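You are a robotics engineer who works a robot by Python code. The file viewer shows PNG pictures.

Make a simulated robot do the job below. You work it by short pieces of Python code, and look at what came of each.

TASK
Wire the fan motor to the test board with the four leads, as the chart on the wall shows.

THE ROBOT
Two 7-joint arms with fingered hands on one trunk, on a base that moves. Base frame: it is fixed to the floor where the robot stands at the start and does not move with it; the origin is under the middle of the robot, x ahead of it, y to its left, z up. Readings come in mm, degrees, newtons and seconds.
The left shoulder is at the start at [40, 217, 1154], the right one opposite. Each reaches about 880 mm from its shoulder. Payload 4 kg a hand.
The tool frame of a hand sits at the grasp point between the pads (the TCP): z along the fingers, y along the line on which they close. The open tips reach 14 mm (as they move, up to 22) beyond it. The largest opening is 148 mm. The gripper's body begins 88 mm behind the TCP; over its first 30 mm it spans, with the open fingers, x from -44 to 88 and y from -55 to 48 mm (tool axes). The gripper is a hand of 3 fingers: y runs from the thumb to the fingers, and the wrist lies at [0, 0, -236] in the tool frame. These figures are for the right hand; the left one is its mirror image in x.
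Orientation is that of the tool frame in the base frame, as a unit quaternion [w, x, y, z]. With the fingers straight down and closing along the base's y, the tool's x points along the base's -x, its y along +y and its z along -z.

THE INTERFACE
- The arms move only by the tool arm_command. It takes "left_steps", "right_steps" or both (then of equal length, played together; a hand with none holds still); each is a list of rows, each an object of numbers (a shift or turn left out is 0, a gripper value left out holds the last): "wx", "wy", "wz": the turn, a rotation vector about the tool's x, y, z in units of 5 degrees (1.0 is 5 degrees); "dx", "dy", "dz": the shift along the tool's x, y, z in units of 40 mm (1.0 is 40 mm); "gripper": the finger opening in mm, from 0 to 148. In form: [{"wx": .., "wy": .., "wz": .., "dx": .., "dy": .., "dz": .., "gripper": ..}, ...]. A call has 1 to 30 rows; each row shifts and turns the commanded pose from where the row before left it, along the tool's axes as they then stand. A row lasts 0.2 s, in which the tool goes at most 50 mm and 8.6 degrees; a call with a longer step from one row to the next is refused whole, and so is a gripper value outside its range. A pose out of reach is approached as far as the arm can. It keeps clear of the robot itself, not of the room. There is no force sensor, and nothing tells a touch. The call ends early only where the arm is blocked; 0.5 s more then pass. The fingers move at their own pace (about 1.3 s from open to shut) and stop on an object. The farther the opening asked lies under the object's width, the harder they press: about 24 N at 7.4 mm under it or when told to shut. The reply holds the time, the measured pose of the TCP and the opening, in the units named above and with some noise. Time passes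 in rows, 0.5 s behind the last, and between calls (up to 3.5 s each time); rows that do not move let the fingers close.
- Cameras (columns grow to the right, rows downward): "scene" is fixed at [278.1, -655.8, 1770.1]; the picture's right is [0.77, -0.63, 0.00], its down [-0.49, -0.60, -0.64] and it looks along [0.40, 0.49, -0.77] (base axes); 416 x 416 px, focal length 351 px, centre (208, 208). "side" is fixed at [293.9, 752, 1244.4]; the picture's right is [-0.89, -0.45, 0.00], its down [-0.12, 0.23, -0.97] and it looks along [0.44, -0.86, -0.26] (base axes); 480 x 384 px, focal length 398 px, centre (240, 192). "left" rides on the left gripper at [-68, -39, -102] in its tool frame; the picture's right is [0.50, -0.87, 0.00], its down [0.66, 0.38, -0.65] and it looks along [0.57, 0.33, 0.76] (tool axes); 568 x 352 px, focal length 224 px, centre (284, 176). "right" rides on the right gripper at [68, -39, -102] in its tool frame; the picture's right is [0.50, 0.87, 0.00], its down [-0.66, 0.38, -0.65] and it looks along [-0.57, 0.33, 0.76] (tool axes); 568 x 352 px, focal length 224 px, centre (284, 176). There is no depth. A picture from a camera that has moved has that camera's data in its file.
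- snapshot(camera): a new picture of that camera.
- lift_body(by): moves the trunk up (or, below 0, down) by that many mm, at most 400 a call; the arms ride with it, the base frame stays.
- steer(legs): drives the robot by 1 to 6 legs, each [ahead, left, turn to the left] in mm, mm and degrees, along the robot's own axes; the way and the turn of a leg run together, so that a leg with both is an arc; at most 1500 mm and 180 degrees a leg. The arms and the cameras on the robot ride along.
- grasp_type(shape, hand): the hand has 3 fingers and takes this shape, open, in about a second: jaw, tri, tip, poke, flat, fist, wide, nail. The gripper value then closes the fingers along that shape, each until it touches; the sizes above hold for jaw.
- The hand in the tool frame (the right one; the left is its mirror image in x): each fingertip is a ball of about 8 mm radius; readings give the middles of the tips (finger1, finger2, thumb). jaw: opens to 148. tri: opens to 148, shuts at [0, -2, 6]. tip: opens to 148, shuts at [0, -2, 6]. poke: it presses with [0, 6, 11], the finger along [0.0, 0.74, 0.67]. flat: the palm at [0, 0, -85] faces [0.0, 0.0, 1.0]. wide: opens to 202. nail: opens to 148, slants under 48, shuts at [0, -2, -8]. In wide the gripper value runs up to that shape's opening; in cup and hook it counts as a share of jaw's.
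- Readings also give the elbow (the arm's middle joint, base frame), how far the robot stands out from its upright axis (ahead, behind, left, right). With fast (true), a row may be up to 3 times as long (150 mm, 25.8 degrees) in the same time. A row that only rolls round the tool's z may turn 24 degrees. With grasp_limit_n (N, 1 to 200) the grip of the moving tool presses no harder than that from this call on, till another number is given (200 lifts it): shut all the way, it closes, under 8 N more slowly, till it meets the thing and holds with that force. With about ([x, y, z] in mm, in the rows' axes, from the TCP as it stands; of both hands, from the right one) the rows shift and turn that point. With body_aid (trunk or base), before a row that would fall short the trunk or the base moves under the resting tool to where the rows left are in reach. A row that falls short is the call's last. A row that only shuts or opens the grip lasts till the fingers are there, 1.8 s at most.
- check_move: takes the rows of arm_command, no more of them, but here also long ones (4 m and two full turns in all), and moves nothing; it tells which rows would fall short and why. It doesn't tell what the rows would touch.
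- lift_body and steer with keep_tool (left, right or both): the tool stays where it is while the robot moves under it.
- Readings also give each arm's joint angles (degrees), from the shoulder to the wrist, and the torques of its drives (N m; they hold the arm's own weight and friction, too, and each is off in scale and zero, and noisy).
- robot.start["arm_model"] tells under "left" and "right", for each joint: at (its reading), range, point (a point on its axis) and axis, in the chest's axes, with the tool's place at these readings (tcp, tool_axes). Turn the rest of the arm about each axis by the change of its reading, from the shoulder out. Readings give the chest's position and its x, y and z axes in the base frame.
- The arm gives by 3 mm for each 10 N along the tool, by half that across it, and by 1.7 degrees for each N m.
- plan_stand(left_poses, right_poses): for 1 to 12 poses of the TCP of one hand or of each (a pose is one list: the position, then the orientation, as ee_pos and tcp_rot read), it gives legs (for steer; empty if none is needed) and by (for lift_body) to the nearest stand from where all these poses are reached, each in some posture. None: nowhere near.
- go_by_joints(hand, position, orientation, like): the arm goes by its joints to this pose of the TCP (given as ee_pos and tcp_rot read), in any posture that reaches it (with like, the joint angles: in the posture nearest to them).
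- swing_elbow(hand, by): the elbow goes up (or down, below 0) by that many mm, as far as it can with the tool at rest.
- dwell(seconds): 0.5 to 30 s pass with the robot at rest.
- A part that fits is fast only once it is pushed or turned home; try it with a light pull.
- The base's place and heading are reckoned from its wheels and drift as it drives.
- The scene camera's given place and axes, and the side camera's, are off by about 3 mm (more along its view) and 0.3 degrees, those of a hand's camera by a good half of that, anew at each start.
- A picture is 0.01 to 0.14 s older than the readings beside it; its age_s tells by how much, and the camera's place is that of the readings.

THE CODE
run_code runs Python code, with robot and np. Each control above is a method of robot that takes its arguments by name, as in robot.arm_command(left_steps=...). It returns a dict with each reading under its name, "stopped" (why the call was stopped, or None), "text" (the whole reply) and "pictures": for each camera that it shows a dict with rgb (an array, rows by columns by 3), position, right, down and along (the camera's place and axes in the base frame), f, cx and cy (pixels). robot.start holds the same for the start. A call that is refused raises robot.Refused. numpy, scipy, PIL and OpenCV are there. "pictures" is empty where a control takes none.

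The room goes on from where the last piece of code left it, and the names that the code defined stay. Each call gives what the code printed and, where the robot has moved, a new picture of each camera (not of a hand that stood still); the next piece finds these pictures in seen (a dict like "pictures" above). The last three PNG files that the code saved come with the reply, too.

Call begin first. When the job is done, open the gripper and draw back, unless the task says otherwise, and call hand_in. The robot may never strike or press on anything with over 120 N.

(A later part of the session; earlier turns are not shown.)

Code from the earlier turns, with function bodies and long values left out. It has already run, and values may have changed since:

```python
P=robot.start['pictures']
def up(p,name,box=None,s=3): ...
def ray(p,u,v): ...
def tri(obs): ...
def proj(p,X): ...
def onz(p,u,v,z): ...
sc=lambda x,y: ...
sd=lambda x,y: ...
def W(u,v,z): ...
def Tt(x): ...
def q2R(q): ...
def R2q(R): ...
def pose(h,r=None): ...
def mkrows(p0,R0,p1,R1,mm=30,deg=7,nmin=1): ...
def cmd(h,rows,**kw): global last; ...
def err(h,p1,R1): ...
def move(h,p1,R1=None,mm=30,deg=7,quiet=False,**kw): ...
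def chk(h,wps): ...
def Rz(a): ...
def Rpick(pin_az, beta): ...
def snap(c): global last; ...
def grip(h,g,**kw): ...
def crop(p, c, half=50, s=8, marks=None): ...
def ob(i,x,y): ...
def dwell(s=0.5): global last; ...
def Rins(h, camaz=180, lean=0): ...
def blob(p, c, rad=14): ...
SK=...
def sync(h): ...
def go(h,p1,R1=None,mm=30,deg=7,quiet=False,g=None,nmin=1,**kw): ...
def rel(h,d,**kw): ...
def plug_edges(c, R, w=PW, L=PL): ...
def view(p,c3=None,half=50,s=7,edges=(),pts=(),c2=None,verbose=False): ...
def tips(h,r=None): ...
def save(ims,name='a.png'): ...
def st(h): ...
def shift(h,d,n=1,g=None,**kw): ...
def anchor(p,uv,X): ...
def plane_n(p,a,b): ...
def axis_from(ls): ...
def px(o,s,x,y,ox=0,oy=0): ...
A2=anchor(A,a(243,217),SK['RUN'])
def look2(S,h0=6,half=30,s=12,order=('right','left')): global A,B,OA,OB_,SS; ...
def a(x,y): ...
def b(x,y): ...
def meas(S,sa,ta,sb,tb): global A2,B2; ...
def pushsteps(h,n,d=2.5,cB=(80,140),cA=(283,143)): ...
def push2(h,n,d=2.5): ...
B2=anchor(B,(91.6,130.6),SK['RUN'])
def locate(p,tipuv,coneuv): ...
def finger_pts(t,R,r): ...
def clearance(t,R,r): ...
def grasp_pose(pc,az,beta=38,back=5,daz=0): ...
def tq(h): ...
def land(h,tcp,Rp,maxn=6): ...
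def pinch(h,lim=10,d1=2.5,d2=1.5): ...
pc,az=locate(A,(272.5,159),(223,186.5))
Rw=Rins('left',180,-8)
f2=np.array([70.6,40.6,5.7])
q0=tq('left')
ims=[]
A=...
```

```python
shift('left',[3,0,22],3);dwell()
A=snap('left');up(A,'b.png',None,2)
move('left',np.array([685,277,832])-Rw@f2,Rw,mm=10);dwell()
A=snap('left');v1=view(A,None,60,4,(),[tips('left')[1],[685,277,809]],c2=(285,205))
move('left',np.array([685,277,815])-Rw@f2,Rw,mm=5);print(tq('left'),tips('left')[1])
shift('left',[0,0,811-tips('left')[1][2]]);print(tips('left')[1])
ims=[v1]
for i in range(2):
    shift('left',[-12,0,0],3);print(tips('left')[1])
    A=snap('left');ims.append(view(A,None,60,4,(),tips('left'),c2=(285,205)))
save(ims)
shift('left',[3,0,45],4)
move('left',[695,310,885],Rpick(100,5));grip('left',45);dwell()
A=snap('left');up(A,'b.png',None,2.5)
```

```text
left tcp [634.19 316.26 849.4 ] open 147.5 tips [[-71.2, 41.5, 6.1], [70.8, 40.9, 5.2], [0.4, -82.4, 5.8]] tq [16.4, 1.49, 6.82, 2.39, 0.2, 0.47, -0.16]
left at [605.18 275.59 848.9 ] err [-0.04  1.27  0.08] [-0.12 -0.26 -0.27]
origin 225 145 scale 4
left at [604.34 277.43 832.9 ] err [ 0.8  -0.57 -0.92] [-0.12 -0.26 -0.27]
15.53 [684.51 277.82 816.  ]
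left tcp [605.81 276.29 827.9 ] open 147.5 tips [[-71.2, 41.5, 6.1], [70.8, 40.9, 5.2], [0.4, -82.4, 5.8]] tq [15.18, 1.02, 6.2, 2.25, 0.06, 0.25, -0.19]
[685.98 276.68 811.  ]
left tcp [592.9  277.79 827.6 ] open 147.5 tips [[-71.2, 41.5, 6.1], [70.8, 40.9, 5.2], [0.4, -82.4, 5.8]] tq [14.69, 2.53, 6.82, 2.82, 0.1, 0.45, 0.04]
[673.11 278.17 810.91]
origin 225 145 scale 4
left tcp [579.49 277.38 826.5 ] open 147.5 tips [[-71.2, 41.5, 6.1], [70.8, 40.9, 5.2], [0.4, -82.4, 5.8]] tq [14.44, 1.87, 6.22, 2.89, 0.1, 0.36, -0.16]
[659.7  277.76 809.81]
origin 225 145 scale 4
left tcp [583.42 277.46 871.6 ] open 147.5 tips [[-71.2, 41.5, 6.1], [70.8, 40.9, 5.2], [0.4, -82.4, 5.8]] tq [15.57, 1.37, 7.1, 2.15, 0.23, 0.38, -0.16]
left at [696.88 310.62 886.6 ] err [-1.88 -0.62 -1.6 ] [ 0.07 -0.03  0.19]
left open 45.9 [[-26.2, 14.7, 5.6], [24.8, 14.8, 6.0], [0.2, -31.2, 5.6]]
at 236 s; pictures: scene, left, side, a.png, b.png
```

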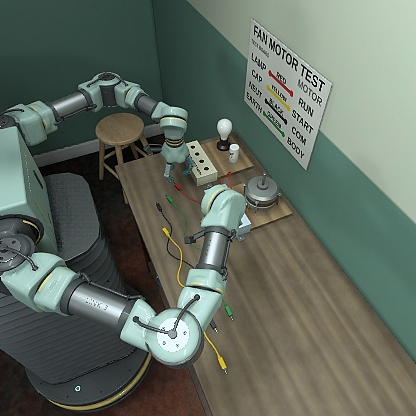

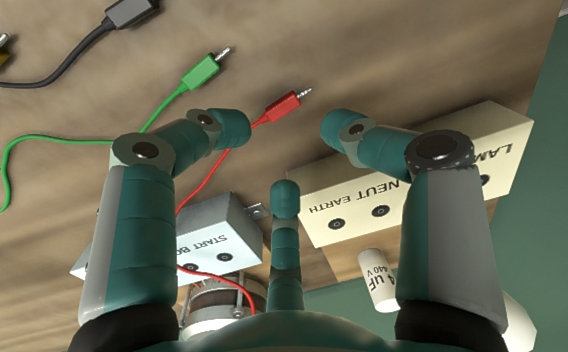

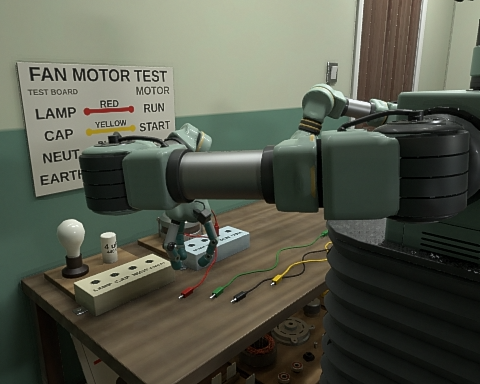

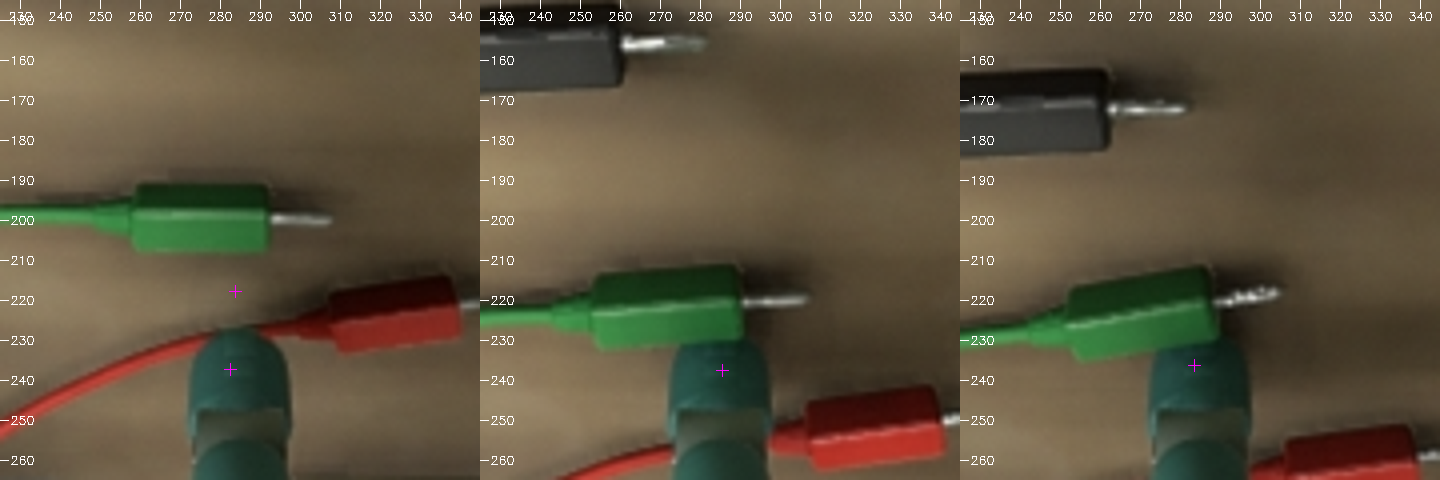

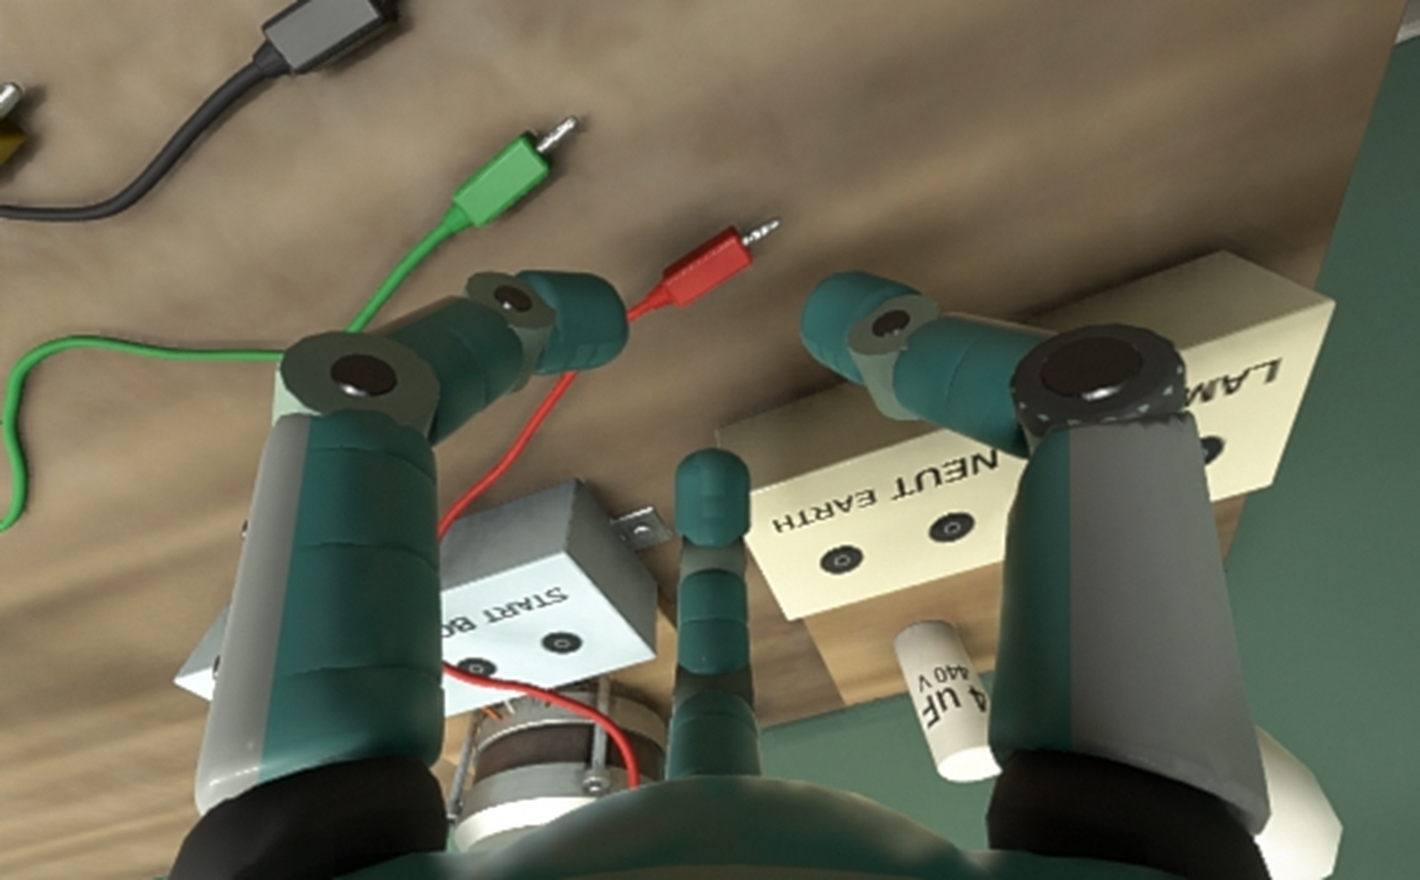

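```python
pc,az=locate(A,(781/2.5,221/2.5),(645/2.5,307/2.5));pg,azg=locate(A,(579/2.5,118/2.5),(445/2.5,228/2.5))
tcp,Rp=grasp_pose(pc,az,40,6,0);print(clearance(tcp,Rp,20))
def near(t,R,r,c,azc):
    Rr=Rz(azc);best=1e9
    for X,rad,f,s in finger_pts(t,R,r):
        q=Rr.T@(X-c);best=min(best,np.linalg.norm(q-np.clip(q,[-24,-5.5,-5.5],[30,5.5,5.5]))-rad)
    return round(best,1)
print('green clearance',near(tcp,Rp,20,pg,azg))
grip('left',27)
move('left',tcp+[0,0,50],Rp,mm=15)
move('left',tcp+[0,0,14],Rp,mm=8);dwell()
A=snap('left');save([view(A,None,60,6,plug_edges(pc,Rz(az)),tips('left'),c2=(280,150))])
```

```text
centre [696.25 312.43 805.  ] az 101.3 len 54.7
centre [647.17 265.52 805.  ] az 102.5 len 55.3
(np.float64(12.7), 0, np.float64(1.8), 1)
green clearance 5.8
left open 26.0 [[-13.3, 7.4, 3.1], [12.4, 7.1, 3.7], [-0.5, -17.0, 4.1]]
left at [695.29 308.19 866.5 ] err [1.6  1.02 0.5 ] [ 0.02  0.28 -0.13]
left at [696.28 307.64 831.8 ] err [ 0.61  1.57 -0.8 ] [-0.23 -0.26 -0.18]
origin 220 90 scale 6
at 242 s; pictures: scene, left, side, a.png
```

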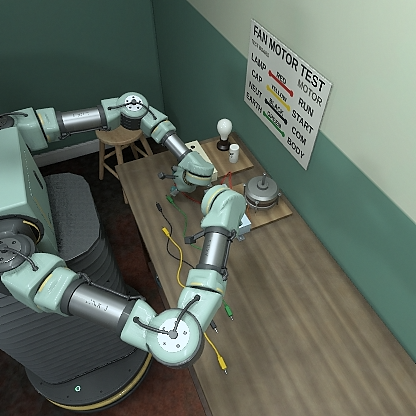

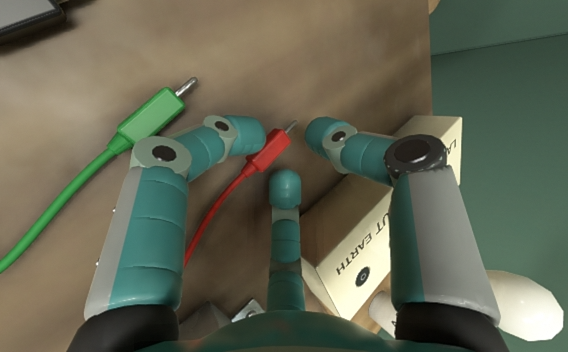

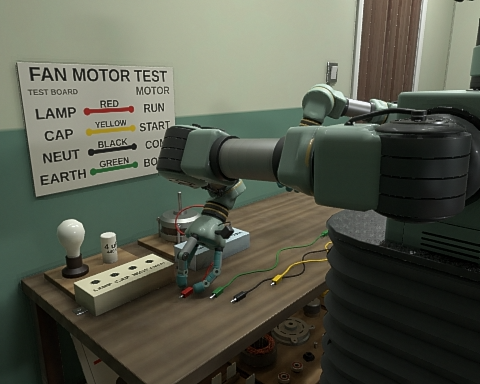

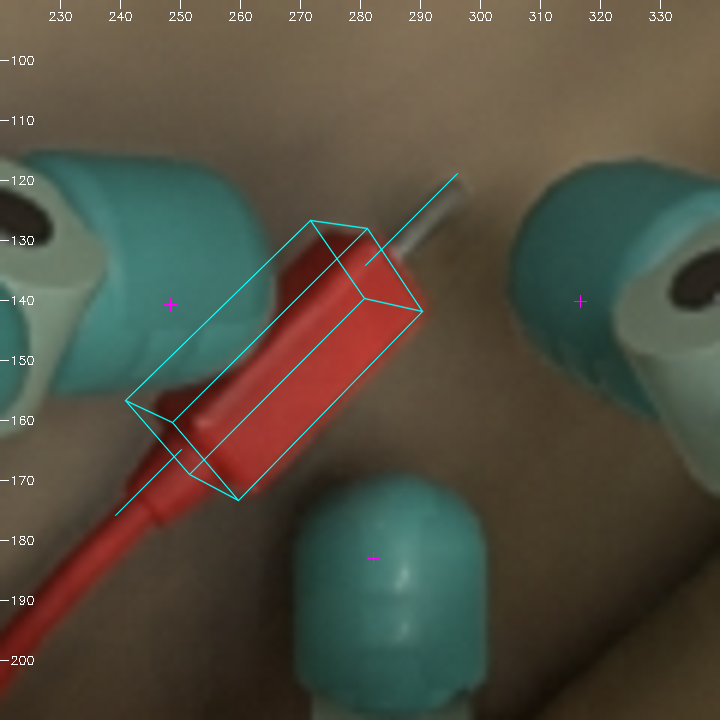

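```python
def tz(h): 
    T=np.array(tips(h));print('   tips z',T[:,2],'sep',round(np.linalg.norm(T[0]-T[1]),1))
def land(h,tcp,Rp,maxn=6):
    move(h,tcp+[0,0,7],Rp,mm=5);t0=tq(h);print(t0)
    for i in range(maxn):
        shift(h,[0,0,-2],1)
        if tq(h)<t0-1.2:print('contact');break
    tz(h)
land('left',tcp+[1,0.5,0],Rp)
A=snap('left');v1=view(A,None,60,4,(),tips('left'),c2=(280,150))
cmd('left',[{'gripper':0}],grasp_limit_n=3);dwell(1);st('left');tz('left')
A=snap('left');v2=view(A,None,60,4,(),tips('left'),c2=(280,150))
shift('left',[0,0,-3],2);tz('left')
shift('left',[0,0,-2],2);tz('left')
A=snap('left');v3=view(A,None,60,4,(),tips('left'),c2=(280,150))
save([v1,v2,v3])
```

```text
left at [698.02 310.63 825.2 ] err [-0.13 -0.92 -1.2 ] [-0.08  0.21  0.34]
18.8
left tcp [698.5  310.04 822.7 ] open 27.6 tips [[-19.6, 11.2, 5.0], [18.0, 11.5, 5.9], [-0.3, -21.6, 6.0]] tq [18.2, 0.39, 5.47, 0.17, -0.09, 0.44, -0.15]
left tcp [696.78 309.13 819.6 ] open 27.7 tips [[-18.9, 10.2, 4.6], [18.1, 9.6, 5.9], [-0.3, -21.6, 6.0]] tq [17.72, 0.33, 5.07, 0.33, -0.02, 0.46, -0.09]
left tcp [697.13 309.75 819.4 ] open 27.3 tips [[-17.9, 8.5, 5.1], [18.0, 9.0, 4.9], [-0.3, -21.6, 6.0]] tq [16.46, 0.28, 4.94, 0.61, -0.14, 0.1, -0.02]
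contact
   tips z [809.96 809.93 828.7 ] sep 35.9
origin 220 90 scale 4
left tcp [698.27 309.04 817.8 ] open 8.6 tips [[-11.3, 5.5, 6.3], [12.9, 5.5, 5.1], [0.5, -7.6, 5.3]] tq [18.42, 0.41, 5.55, 0.38, -0.13, 0.43, -0.14]
   tips z [809.39 810.41 818.63] sep 24.2
origin 220 90 scale 4
left tcp [696.69 309.84 816.8 ] open 8.7 tips [[-12.5, 5.3, 5.3], [12.9, 5.5, 5.1], [1.0, -9.3, 5.8]] tq [16.58, -0.75, 4.55, 0.3, -0.06, -0.03, -0.19]
   tips z [809.28 809.41 818.35] sep 25.4
left tcp [696.96 309.6  816.5 ] open 8.7 tips [[-12.5, 5.3, 5.3], [12.8, 5.2, 5.1], [1.0, -9.3, 5.8]] tq [15.66, 0.02, 4.32, 0.73, -0.24, -0.5, -0.18]
   tips z [808.98 809.3  818.07] sep 25.3
origin 220 90 scale 4
at 248 s; pictures: scene, left, side, a.png
```

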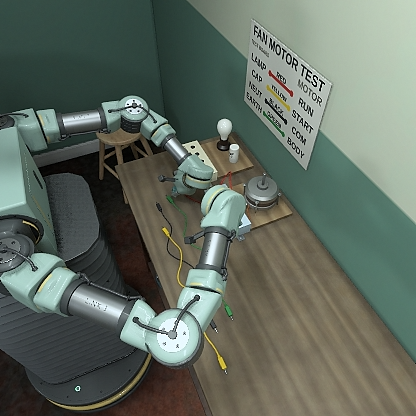

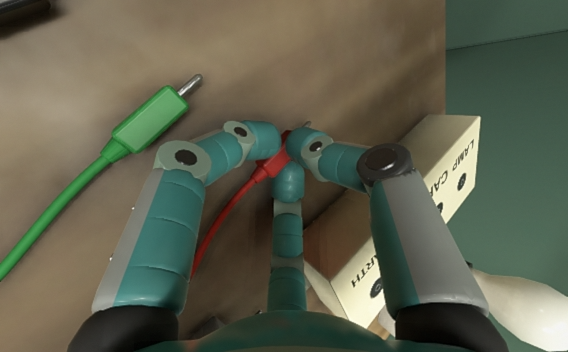

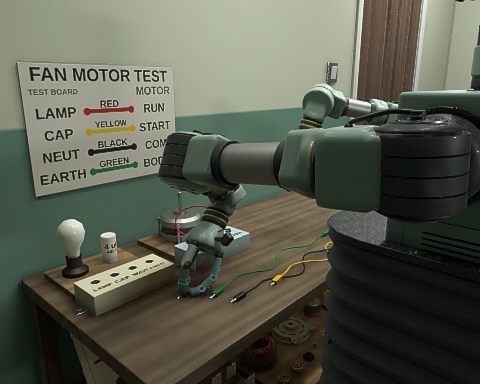

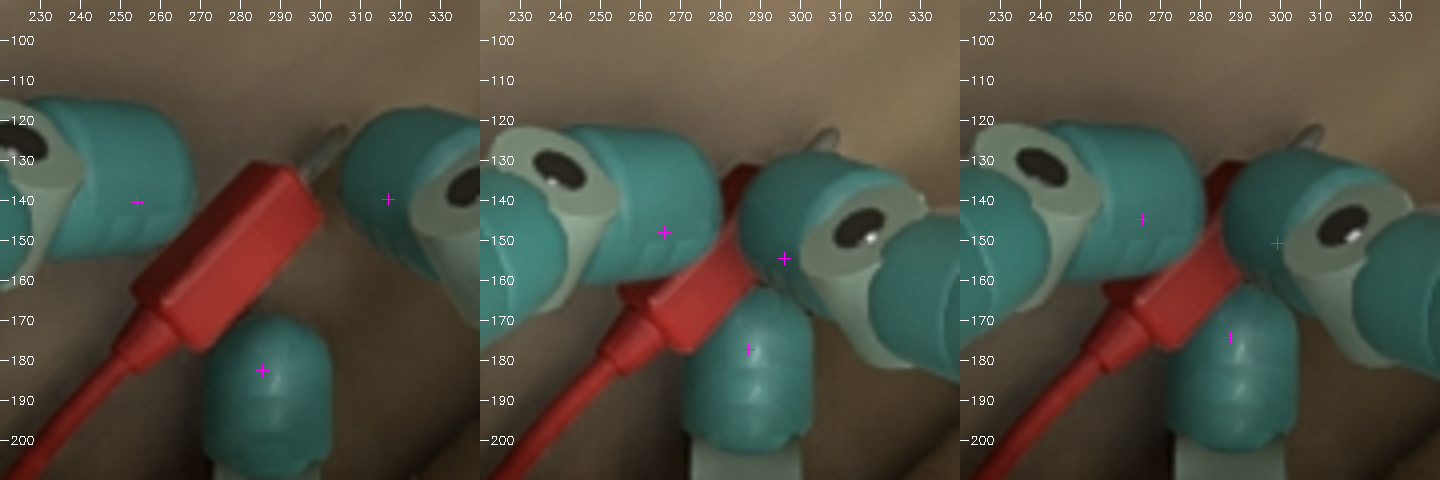

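```python
cmd('left',[{'gripper':0}],grasp_limit_n=10);dwell();st('left');tz('left')
A=snap('left');v1=view(A,None,60,4,(),tips('left'),c2=(280,150))
shift('left',[0,0,14],5);tz('left');dwell()
A=snap('left');v2=view(A,None,60,4,(),tips('left'),c2=(280,150))
shift('left',[0,0,10],3);tz('left');dwell(2);st('left')
A=snap('left');v3=view(A,None,60,4,(),tips('left'),c2=(280,150))
save([v1,v2,v3])
```

```text
left tcp [697.99 309.27 816.7 ] open 9.5 tips [[-11.2, 4.3, 5.0], [12.1, 5.6, 5.3], [-0.7, -8.2, 5.5]] tq [15.66, 0.63, 4.7, 1.03, 0.09, -0.27, -0.13]
   tips z [810.06 809.08 817.8 ] sep 23.3
origin 220 90 scale 4
left tcp [698.31 309.99 826.1 ] open 8.3 tips [[-10.6, 4.8, 5.0], [12.1, 5.6, 5.3], [0.1, -4.3, 3.0]] tq [19.48, -0.33, 5.32, 0.16, -0.1, 0.47, -0.16]
   tips z [819.17 818.45 826.57] sep 22.7
origin 220 90 scale 4
left tcp [698.44 309.51 836.6 ] open 7.4 tips [[-10.6, 4.8, 5.0], [12.4, 5.6, 5.1], [0.5, -5.0, 3.1]] tq [19.04, 0.35, 5.47, 0.23, -0.04, 0.56, -0.04]
   tips z [829.64 829.14 837.45] sep 23.0
left tcp [698.38 309.38 836.5 ] open 7.9 tips [[-10.6, 4.8, 5.0], [12.4, 5.6, 5.1], [0.5, -5.0, 3.1]] tq [19.14, 0.51, 5.8, 0.35, -0.11, 0.54, -0.14]
origin 220 90 scale 4
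at 254 s; pictures: scene, left, side, a.png
```

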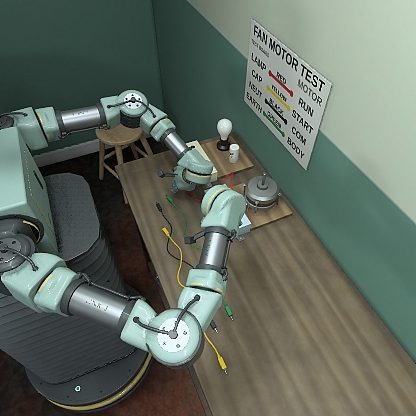

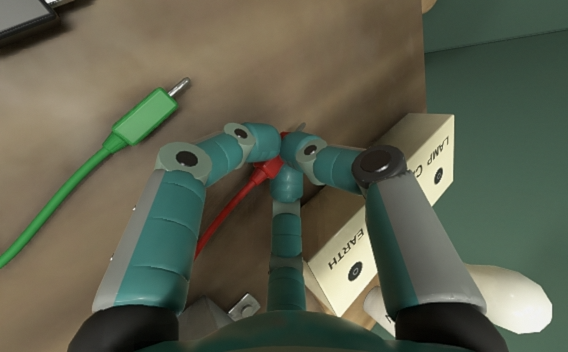

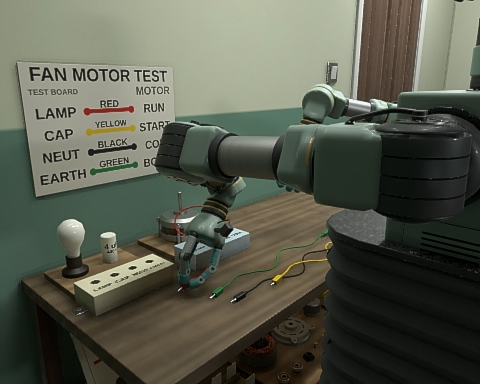

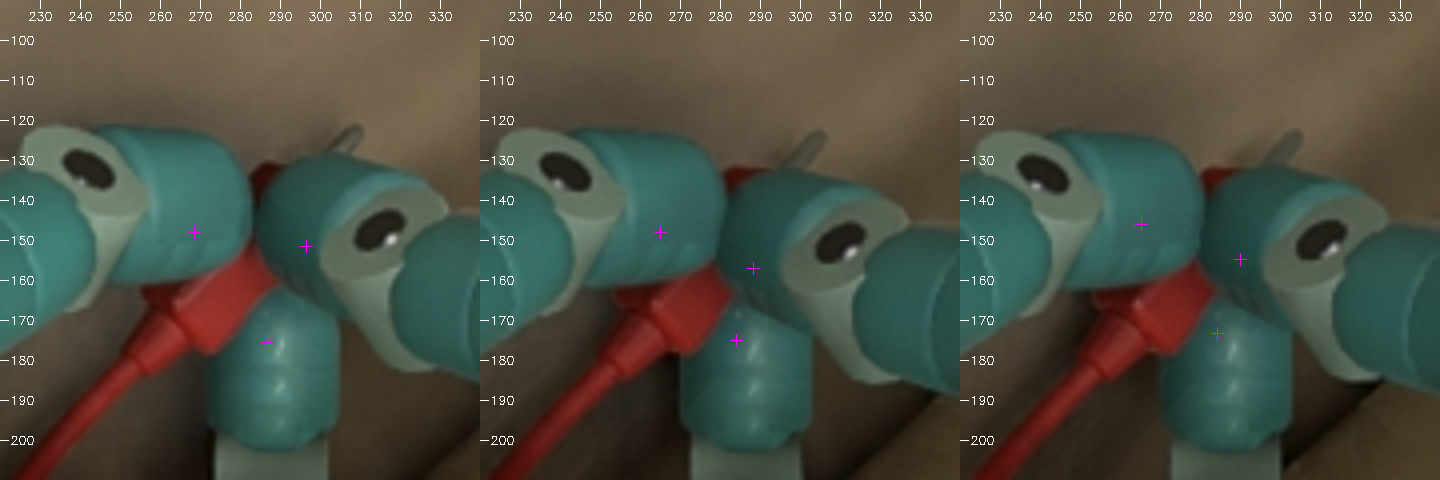

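```python
for uv in [(190,128),(226,130),(226,165),(260,172)]:
    print(uv,Tt(onz(P['left'],*uv,0)),Tt(onz(P['left'],*uv,200)))
print(Tt(onz(P['scene'],120,128,450)),Tt(onz(P['scene'],102,180,0)))
A0=snap('right')
last=robot.steer(legs=[[0,110,0]]);print(last['stopped'],last['robot x, y, heading']);st('left');st('right')
dwell();A=snap('left');save([view(A,None,60,4,(),tips('left'),c2=(280,150))])
```

```text
(190, 128) [-104.4  1004.84    0.  ] [-20.39 888.04 200.  ]
(226, 130) [-173.14  787.95    0.  ] [-78.42 704.96 200.  ]
(226, 165) [-438.06  903.29    0.  ] [-302.04  802.32  200.  ]
(260, 172) [-560.72  684.5     0.  ] [-405.58  617.64  200.  ]
[ 637.2  1227.27  450.  ] [ 441.85 1313.45   -0.  ]
None [256.9, 196.7, -16.2]
left tcp [698.75 420.18 836.9 ] open 7.9 tips [[-10.6, 4.8, 5.0], [12.4, 5.6, 5.1], [0.5, -5.0, 3.1]] tq [19.03, 0.16, 5.7, 0.16, -0.14, 0.52, -0.17]
right tcp [700.34  48.94 977.7 ] open 31.9 tips [[19.7, 11.4, 5.8], [-20.3, 11.0, 6.0], [-0.4, -24.4, 6.1]] tq [12.38, 0.22, 8.9, 1.05, 0.14, -0.15, -0.13]
origin 220 90 scale 4
at 257 s; pictures: scene, right, left, side, a.png
```

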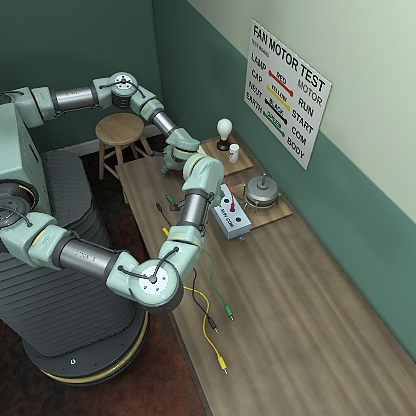

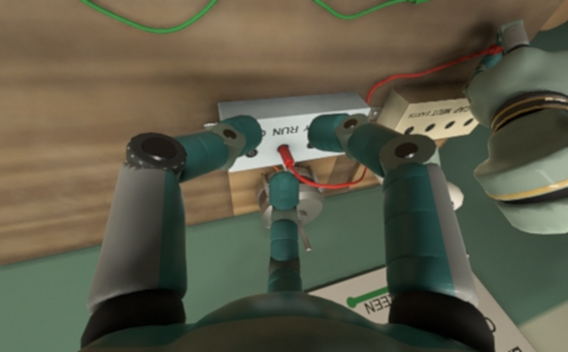

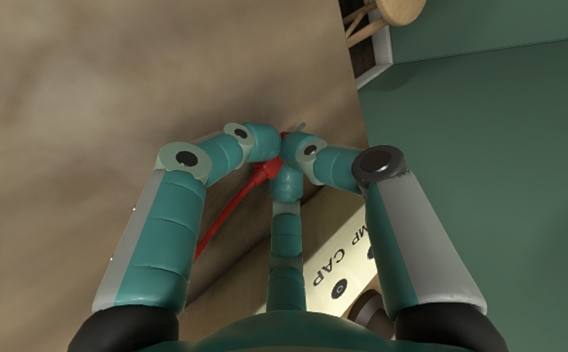

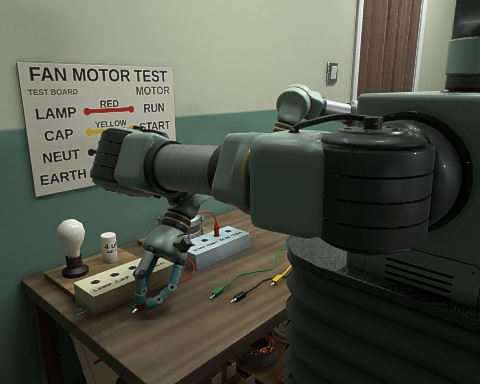

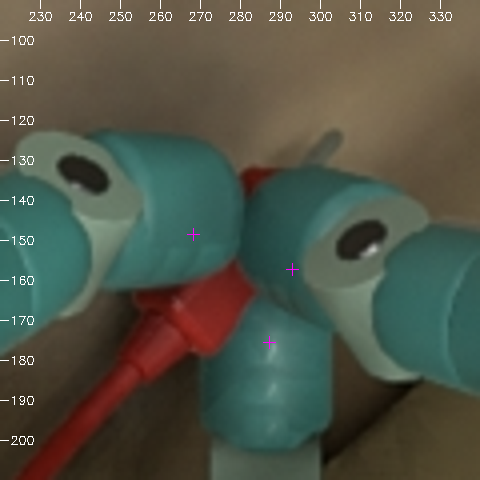

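```python
Rh=Rpick(112,-45);tipT=np.array([0,-16,37.]);S=SK['LAMP']
chk('left',[([710,420,890],Rpick(101,20)),([750,430,915],Rpick(105,-15)),(S+[0,0,35]-Rh@tipT,Rh),(S-Rh@tipT,Rh)])
move('left',[710,420,890],Rpick(101,20),mm=10,deg=4);st('left')
move('left',[750,430,915],Rpick(105,-15),mm=10,deg=4);st('left')
move('left',S+[0,0,35]-Rh@tipT,Rh,mm=10,deg=4);st('left')
dwell();A=snap('left');B=snap('right');up(np.vstack([A['rgb'],B['rgb']]),'a.png',None,2)
```

```text
every row is in reach
left fingertips at the last pose, as now bent (base frame): [[899.0, 224.0, 880.0], [922.0, 225.0, 881.0], [909.0, 233.0, 874.0]]
left at [710.73 421.22 888.8 ] err [-0.73 -1.22  1.2 ] [0.16 0.07 0.13]
left tcp [710.73 421.22 888.8 ] open 7.9 tips [[-10.6, 4.8, 5.0], [12.4, 5.6, 5.1], [0.5, -5.0, 3.1]] tq [19.04, 0.74, 6.9, 0.82, 0.05, 0.37, -0.12]
left at [749.59 428.62 916.2 ] err [ 0.41  1.38 -1.2 ] [-0.12 -0.26 -0.05]
left tcp [749.59 428.62 916.2 ] open 7.9 tips [[-10.6, 4.8, 5.0], [12.4, 5.6, 5.1], [0.5, -5.0, 3.1]] tq [17.11, 0.77, 6.63, 1.94, -0.05, 0.19, -0.05]
left at [808.84 473.07 915.6 ] err [1.2  0.3  0.68] [ 0.32  0.21 -0.37]
left tcp [808.84 473.07 915.6 ] open 7.9 tips [[-10.6, 4.8, 5.0], [12.4, 5.6, 5.1], [0.5, -5.0, 3.1]] tq [15.96, 4.6, 6.13, 3.72, 0.34, 0.03, 0.02]
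at 264 s; pictures: scene, left, side, a.png
```

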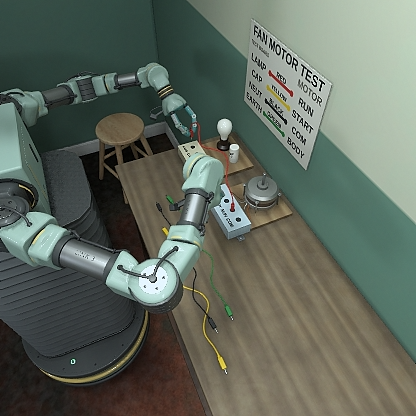

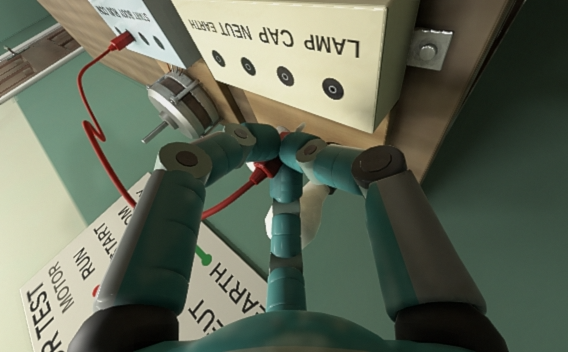

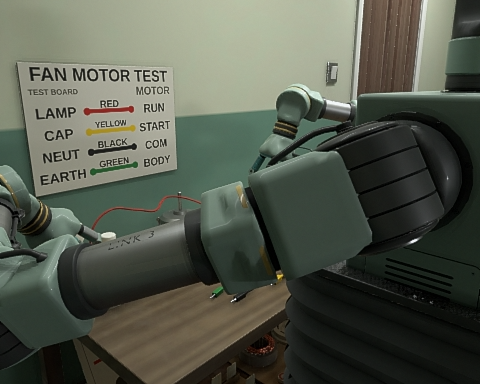

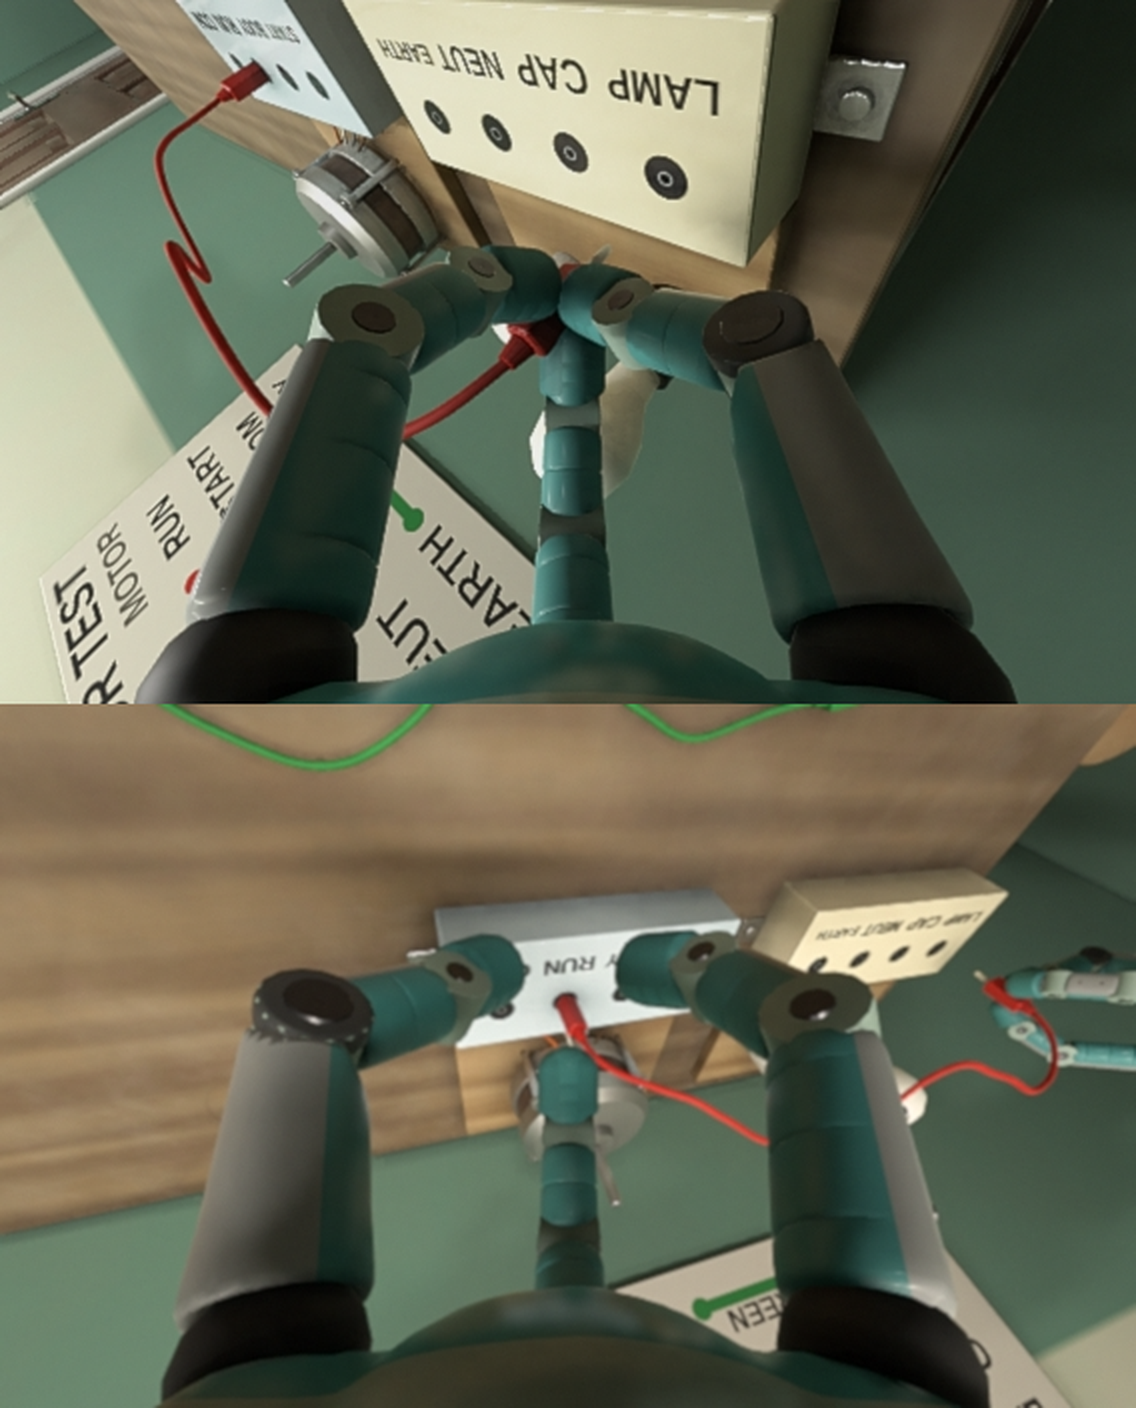

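```python
CAM={'right':dict(p=np.array([67.5,-38.9,-102.5]),right=np.array([.501,.865,0]),along=np.array([-.566,.328,.757]))}
CAM['left']=dict(p=CAM['right']['p']*[-1,1,1],right=np.array([.499,-.867,0]),along=np.array([.567,.326,.757]))
def vcam(h,t,R):
    c=CAM[h];al=R@c['along'];ri=R@c['right']
    return dict(position=t+R@c['p'],along=al,right=ri,down=np.cross(al,ri),f=224.2,cx=284,cy=176)
to=np.array([738,318,885.]);Ro=Rins('right',165)
print(proj(vcam('right',to,Ro),S),proj(vcam('right',to,Ro),S+[0,0,50]))
chk('right',[([700,200,950],Ro),(to,Ro)])
move('right',[700,200,950],Ro);move('right',to,Ro,mm=20)
move('left',S+[0,0,14]-Rh@tipT,Rh,mm=8)
look2(S,22,45,8,('left','right'))
```

```text
[473.78 168.89] [522.61 216.89]
every row is in reach
right fingertips at the last pose, as now bent (base frame): [[797.0, 124.0, 879.0], [817.0, 88.0, 879.0], [776.0, 89.0, 879.0]]
right at [700.14 202.01 950.2 ] err [-0.14 -2.01 -0.2 ] [-0.11  0.03  0.02]
right at [737.68 315.25 883.9 ] err [0.32 2.75 1.1 ] [0.   0.   0.02]
left at [811.91 473.95 895.7 ] err [-1.88 -0.59 -0.42] [-0.09  0.16 -0.15]
origin 251 79 scale 8
origin 454 142 scale 8
at 271 s; pictures: scene, right, left, side, a.png
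```

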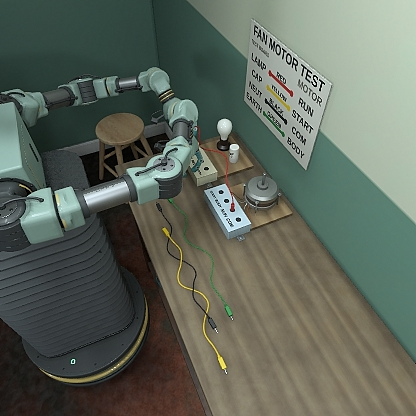

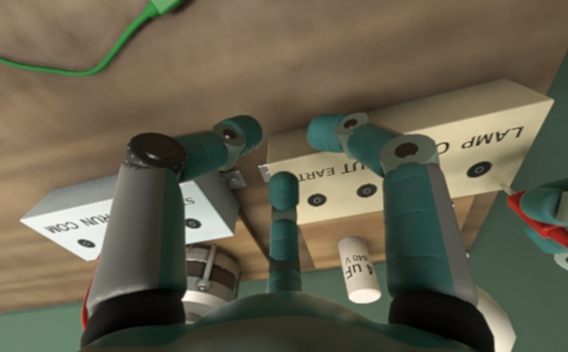

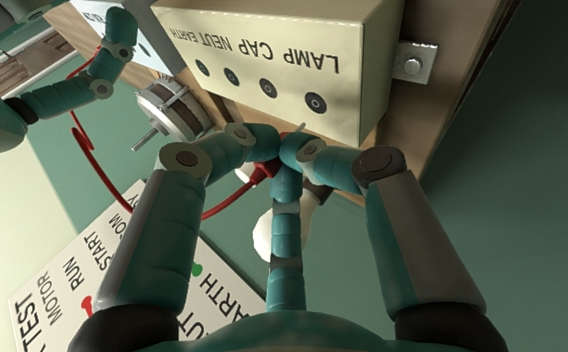

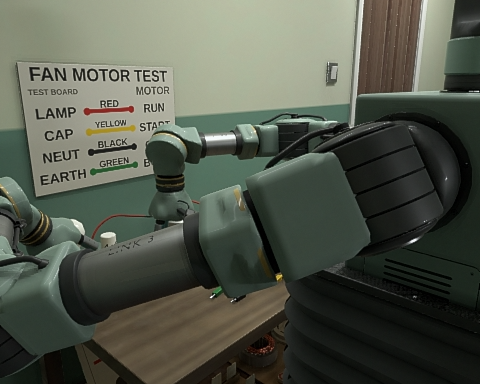

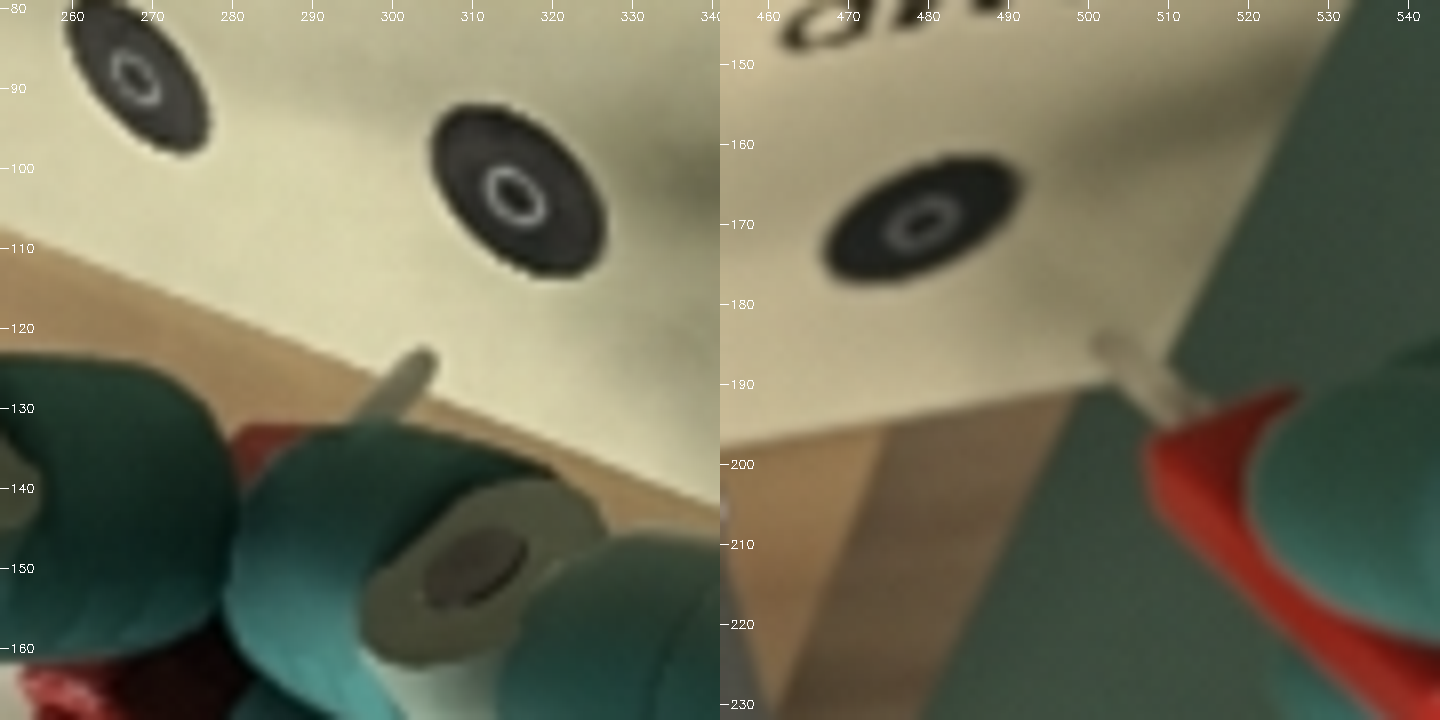

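```python
d=meas(S,(514,196),(432,351),(923,224),(1094,338))
print(A2['position']-A['position'],B2['position']-B['position'])
ax,e=axis_from([(A,a(432,351),(253.5,183)),(B,b(1156,510),b(1380,718)),(B,b(1094,338),b(1185,420))]);print(ax,e)
def overlay(h,X,ax,S,half=45,s=8):
    t,R=pose(h);side=R[:,0]-ax*(ax@R[:,0]);side/=np.linalg.norm(side);pR=np.c_[ax,side,np.cross(ax,side)];pc=X-ax*30
    print('tool frame tip',R.T@(X-(A2['position']-A['position'])-t),R.T@ax)
    save([view(A2,pc,half,s,plug_edges(pc,pR),[S]),view(B2,pc,half,s,plug_edges(pc,pR),[S])])
overlay('left',S+d,ax,S)
```

```text
tip-socket [ 0.43  4.04 17.85] [0.1, 0.1]
[-0.25 -0.34  0.01] [-1.11  0.09 -1.13]
[ 0.01 -0.02 -1.  ] [ 0.   -0.01  0.01]
tool frame tip [  0.09 -16.52  31.78] [-0.   -0.69  0.72]
origin 233 110 scale 8
origin 491 170 scale 8
at 271 s; pictures: a.png
```

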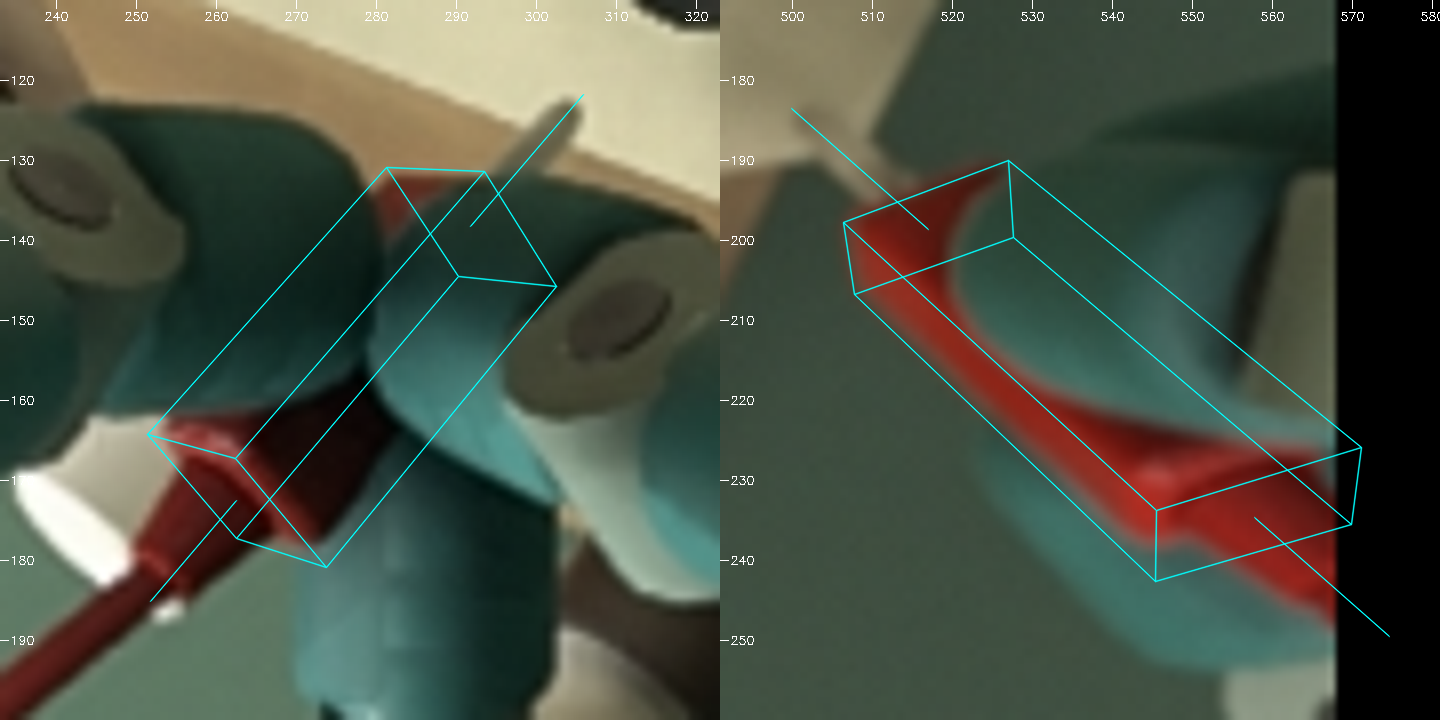

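```python
shift('left',[-d[0],-d[1],-d[2]+4.5],4)
look2(S,6,30,12,('left','right'))
```

```text
left tcp [810.24 469.63 880.5 ] open 7.9 tips [[-10.6, 4.8, 5.0], [12.4, 5.6, 5.1], [0.5, -5.0, 3.1]] tq [16.07, 4.83, 6.52, 3.9, 0.37, 0.0, -0.07]
origin 272 96 scale 12
origin 454 143 scale 12
at 272 s; pictures: scene, left, side, a.png
```

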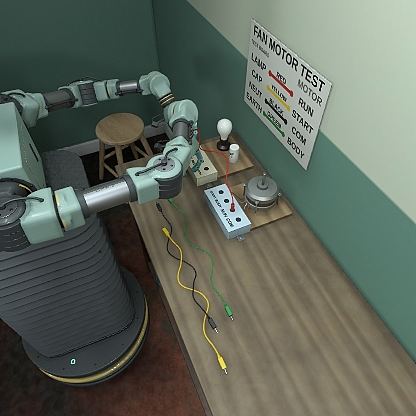

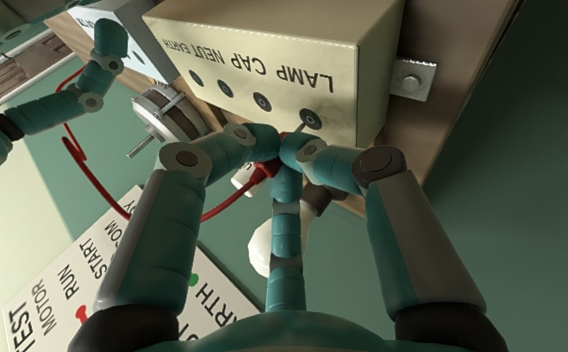

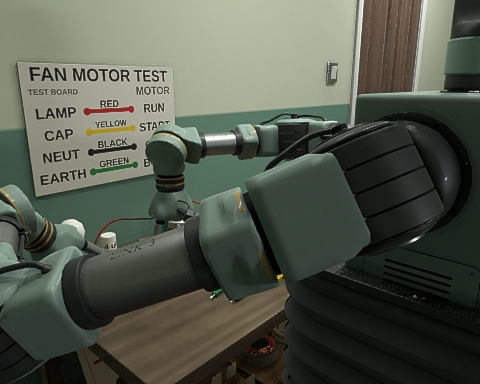

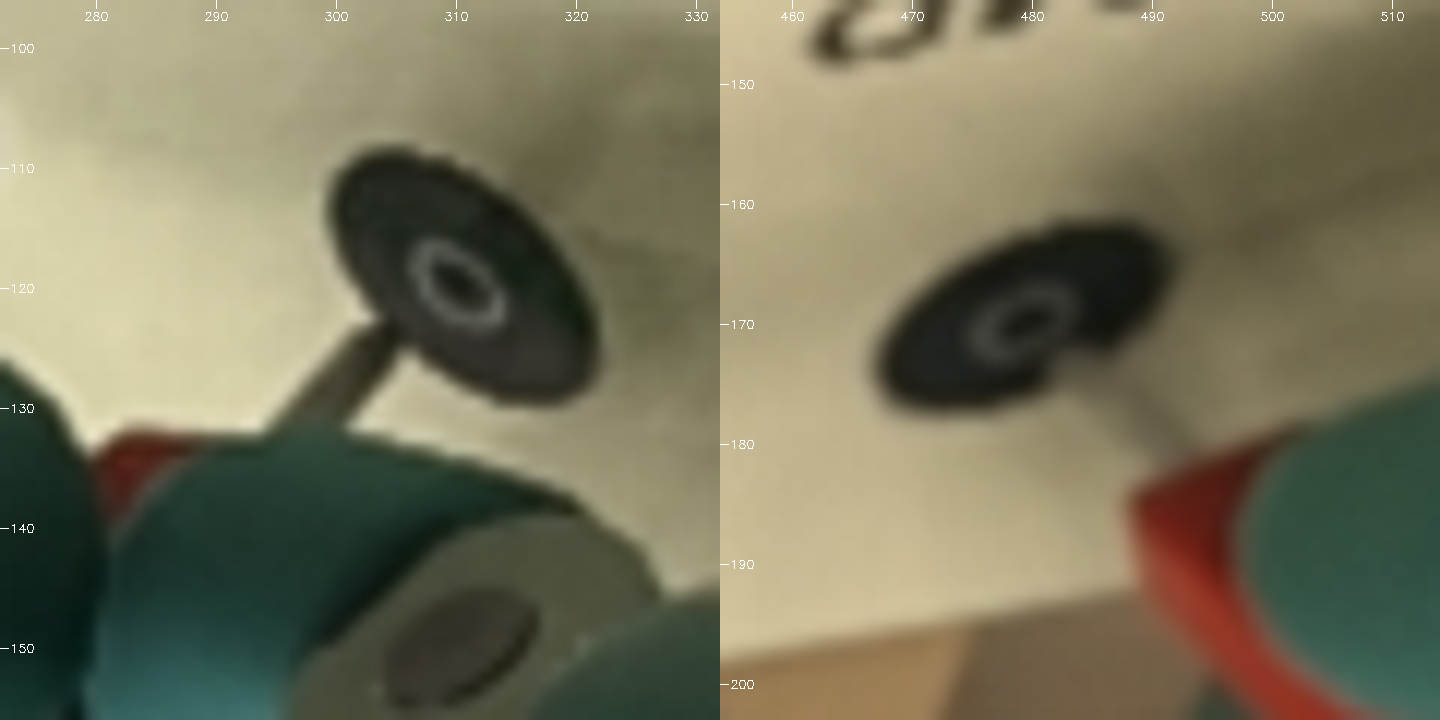

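```python
d=meas(S,(457,284),(396,323),(1022,324),(1052,360))
shift('left',[-d[0],-d[1],-1],1)
shift('left',[0,0,-d[2]-1.5],3)
look2(S,6,30,12,('left','right'))
```

```text
tip-socket [-0.65 -0.93  4.35] [0.1, 0.1]
left tcp [810.24 469.63 880.7 ] open 7.9 tips [[-10.6, 4.8, 5.0], [12.4, 5.6, 5.1], [0.5, -5.0, 3.1]] tq [15.89, 5.85, 6.59, 3.27, 0.5, 0.01, -0.04]
left tcp [811.11 469.87 875.8 ] open 7.9 tips [[-10.6, 4.8, 5.0], [12.4, 5.6, 5.1], [0.5, -5.0, 3.1]] tq [16.26, 4.37, 6.81, 3.55, 0.47, -0.02, -0.1]
origin 268 101 scale 12
origin 454 143 scale 12
at 274 s; pictures: scene, left, side, a.png
```

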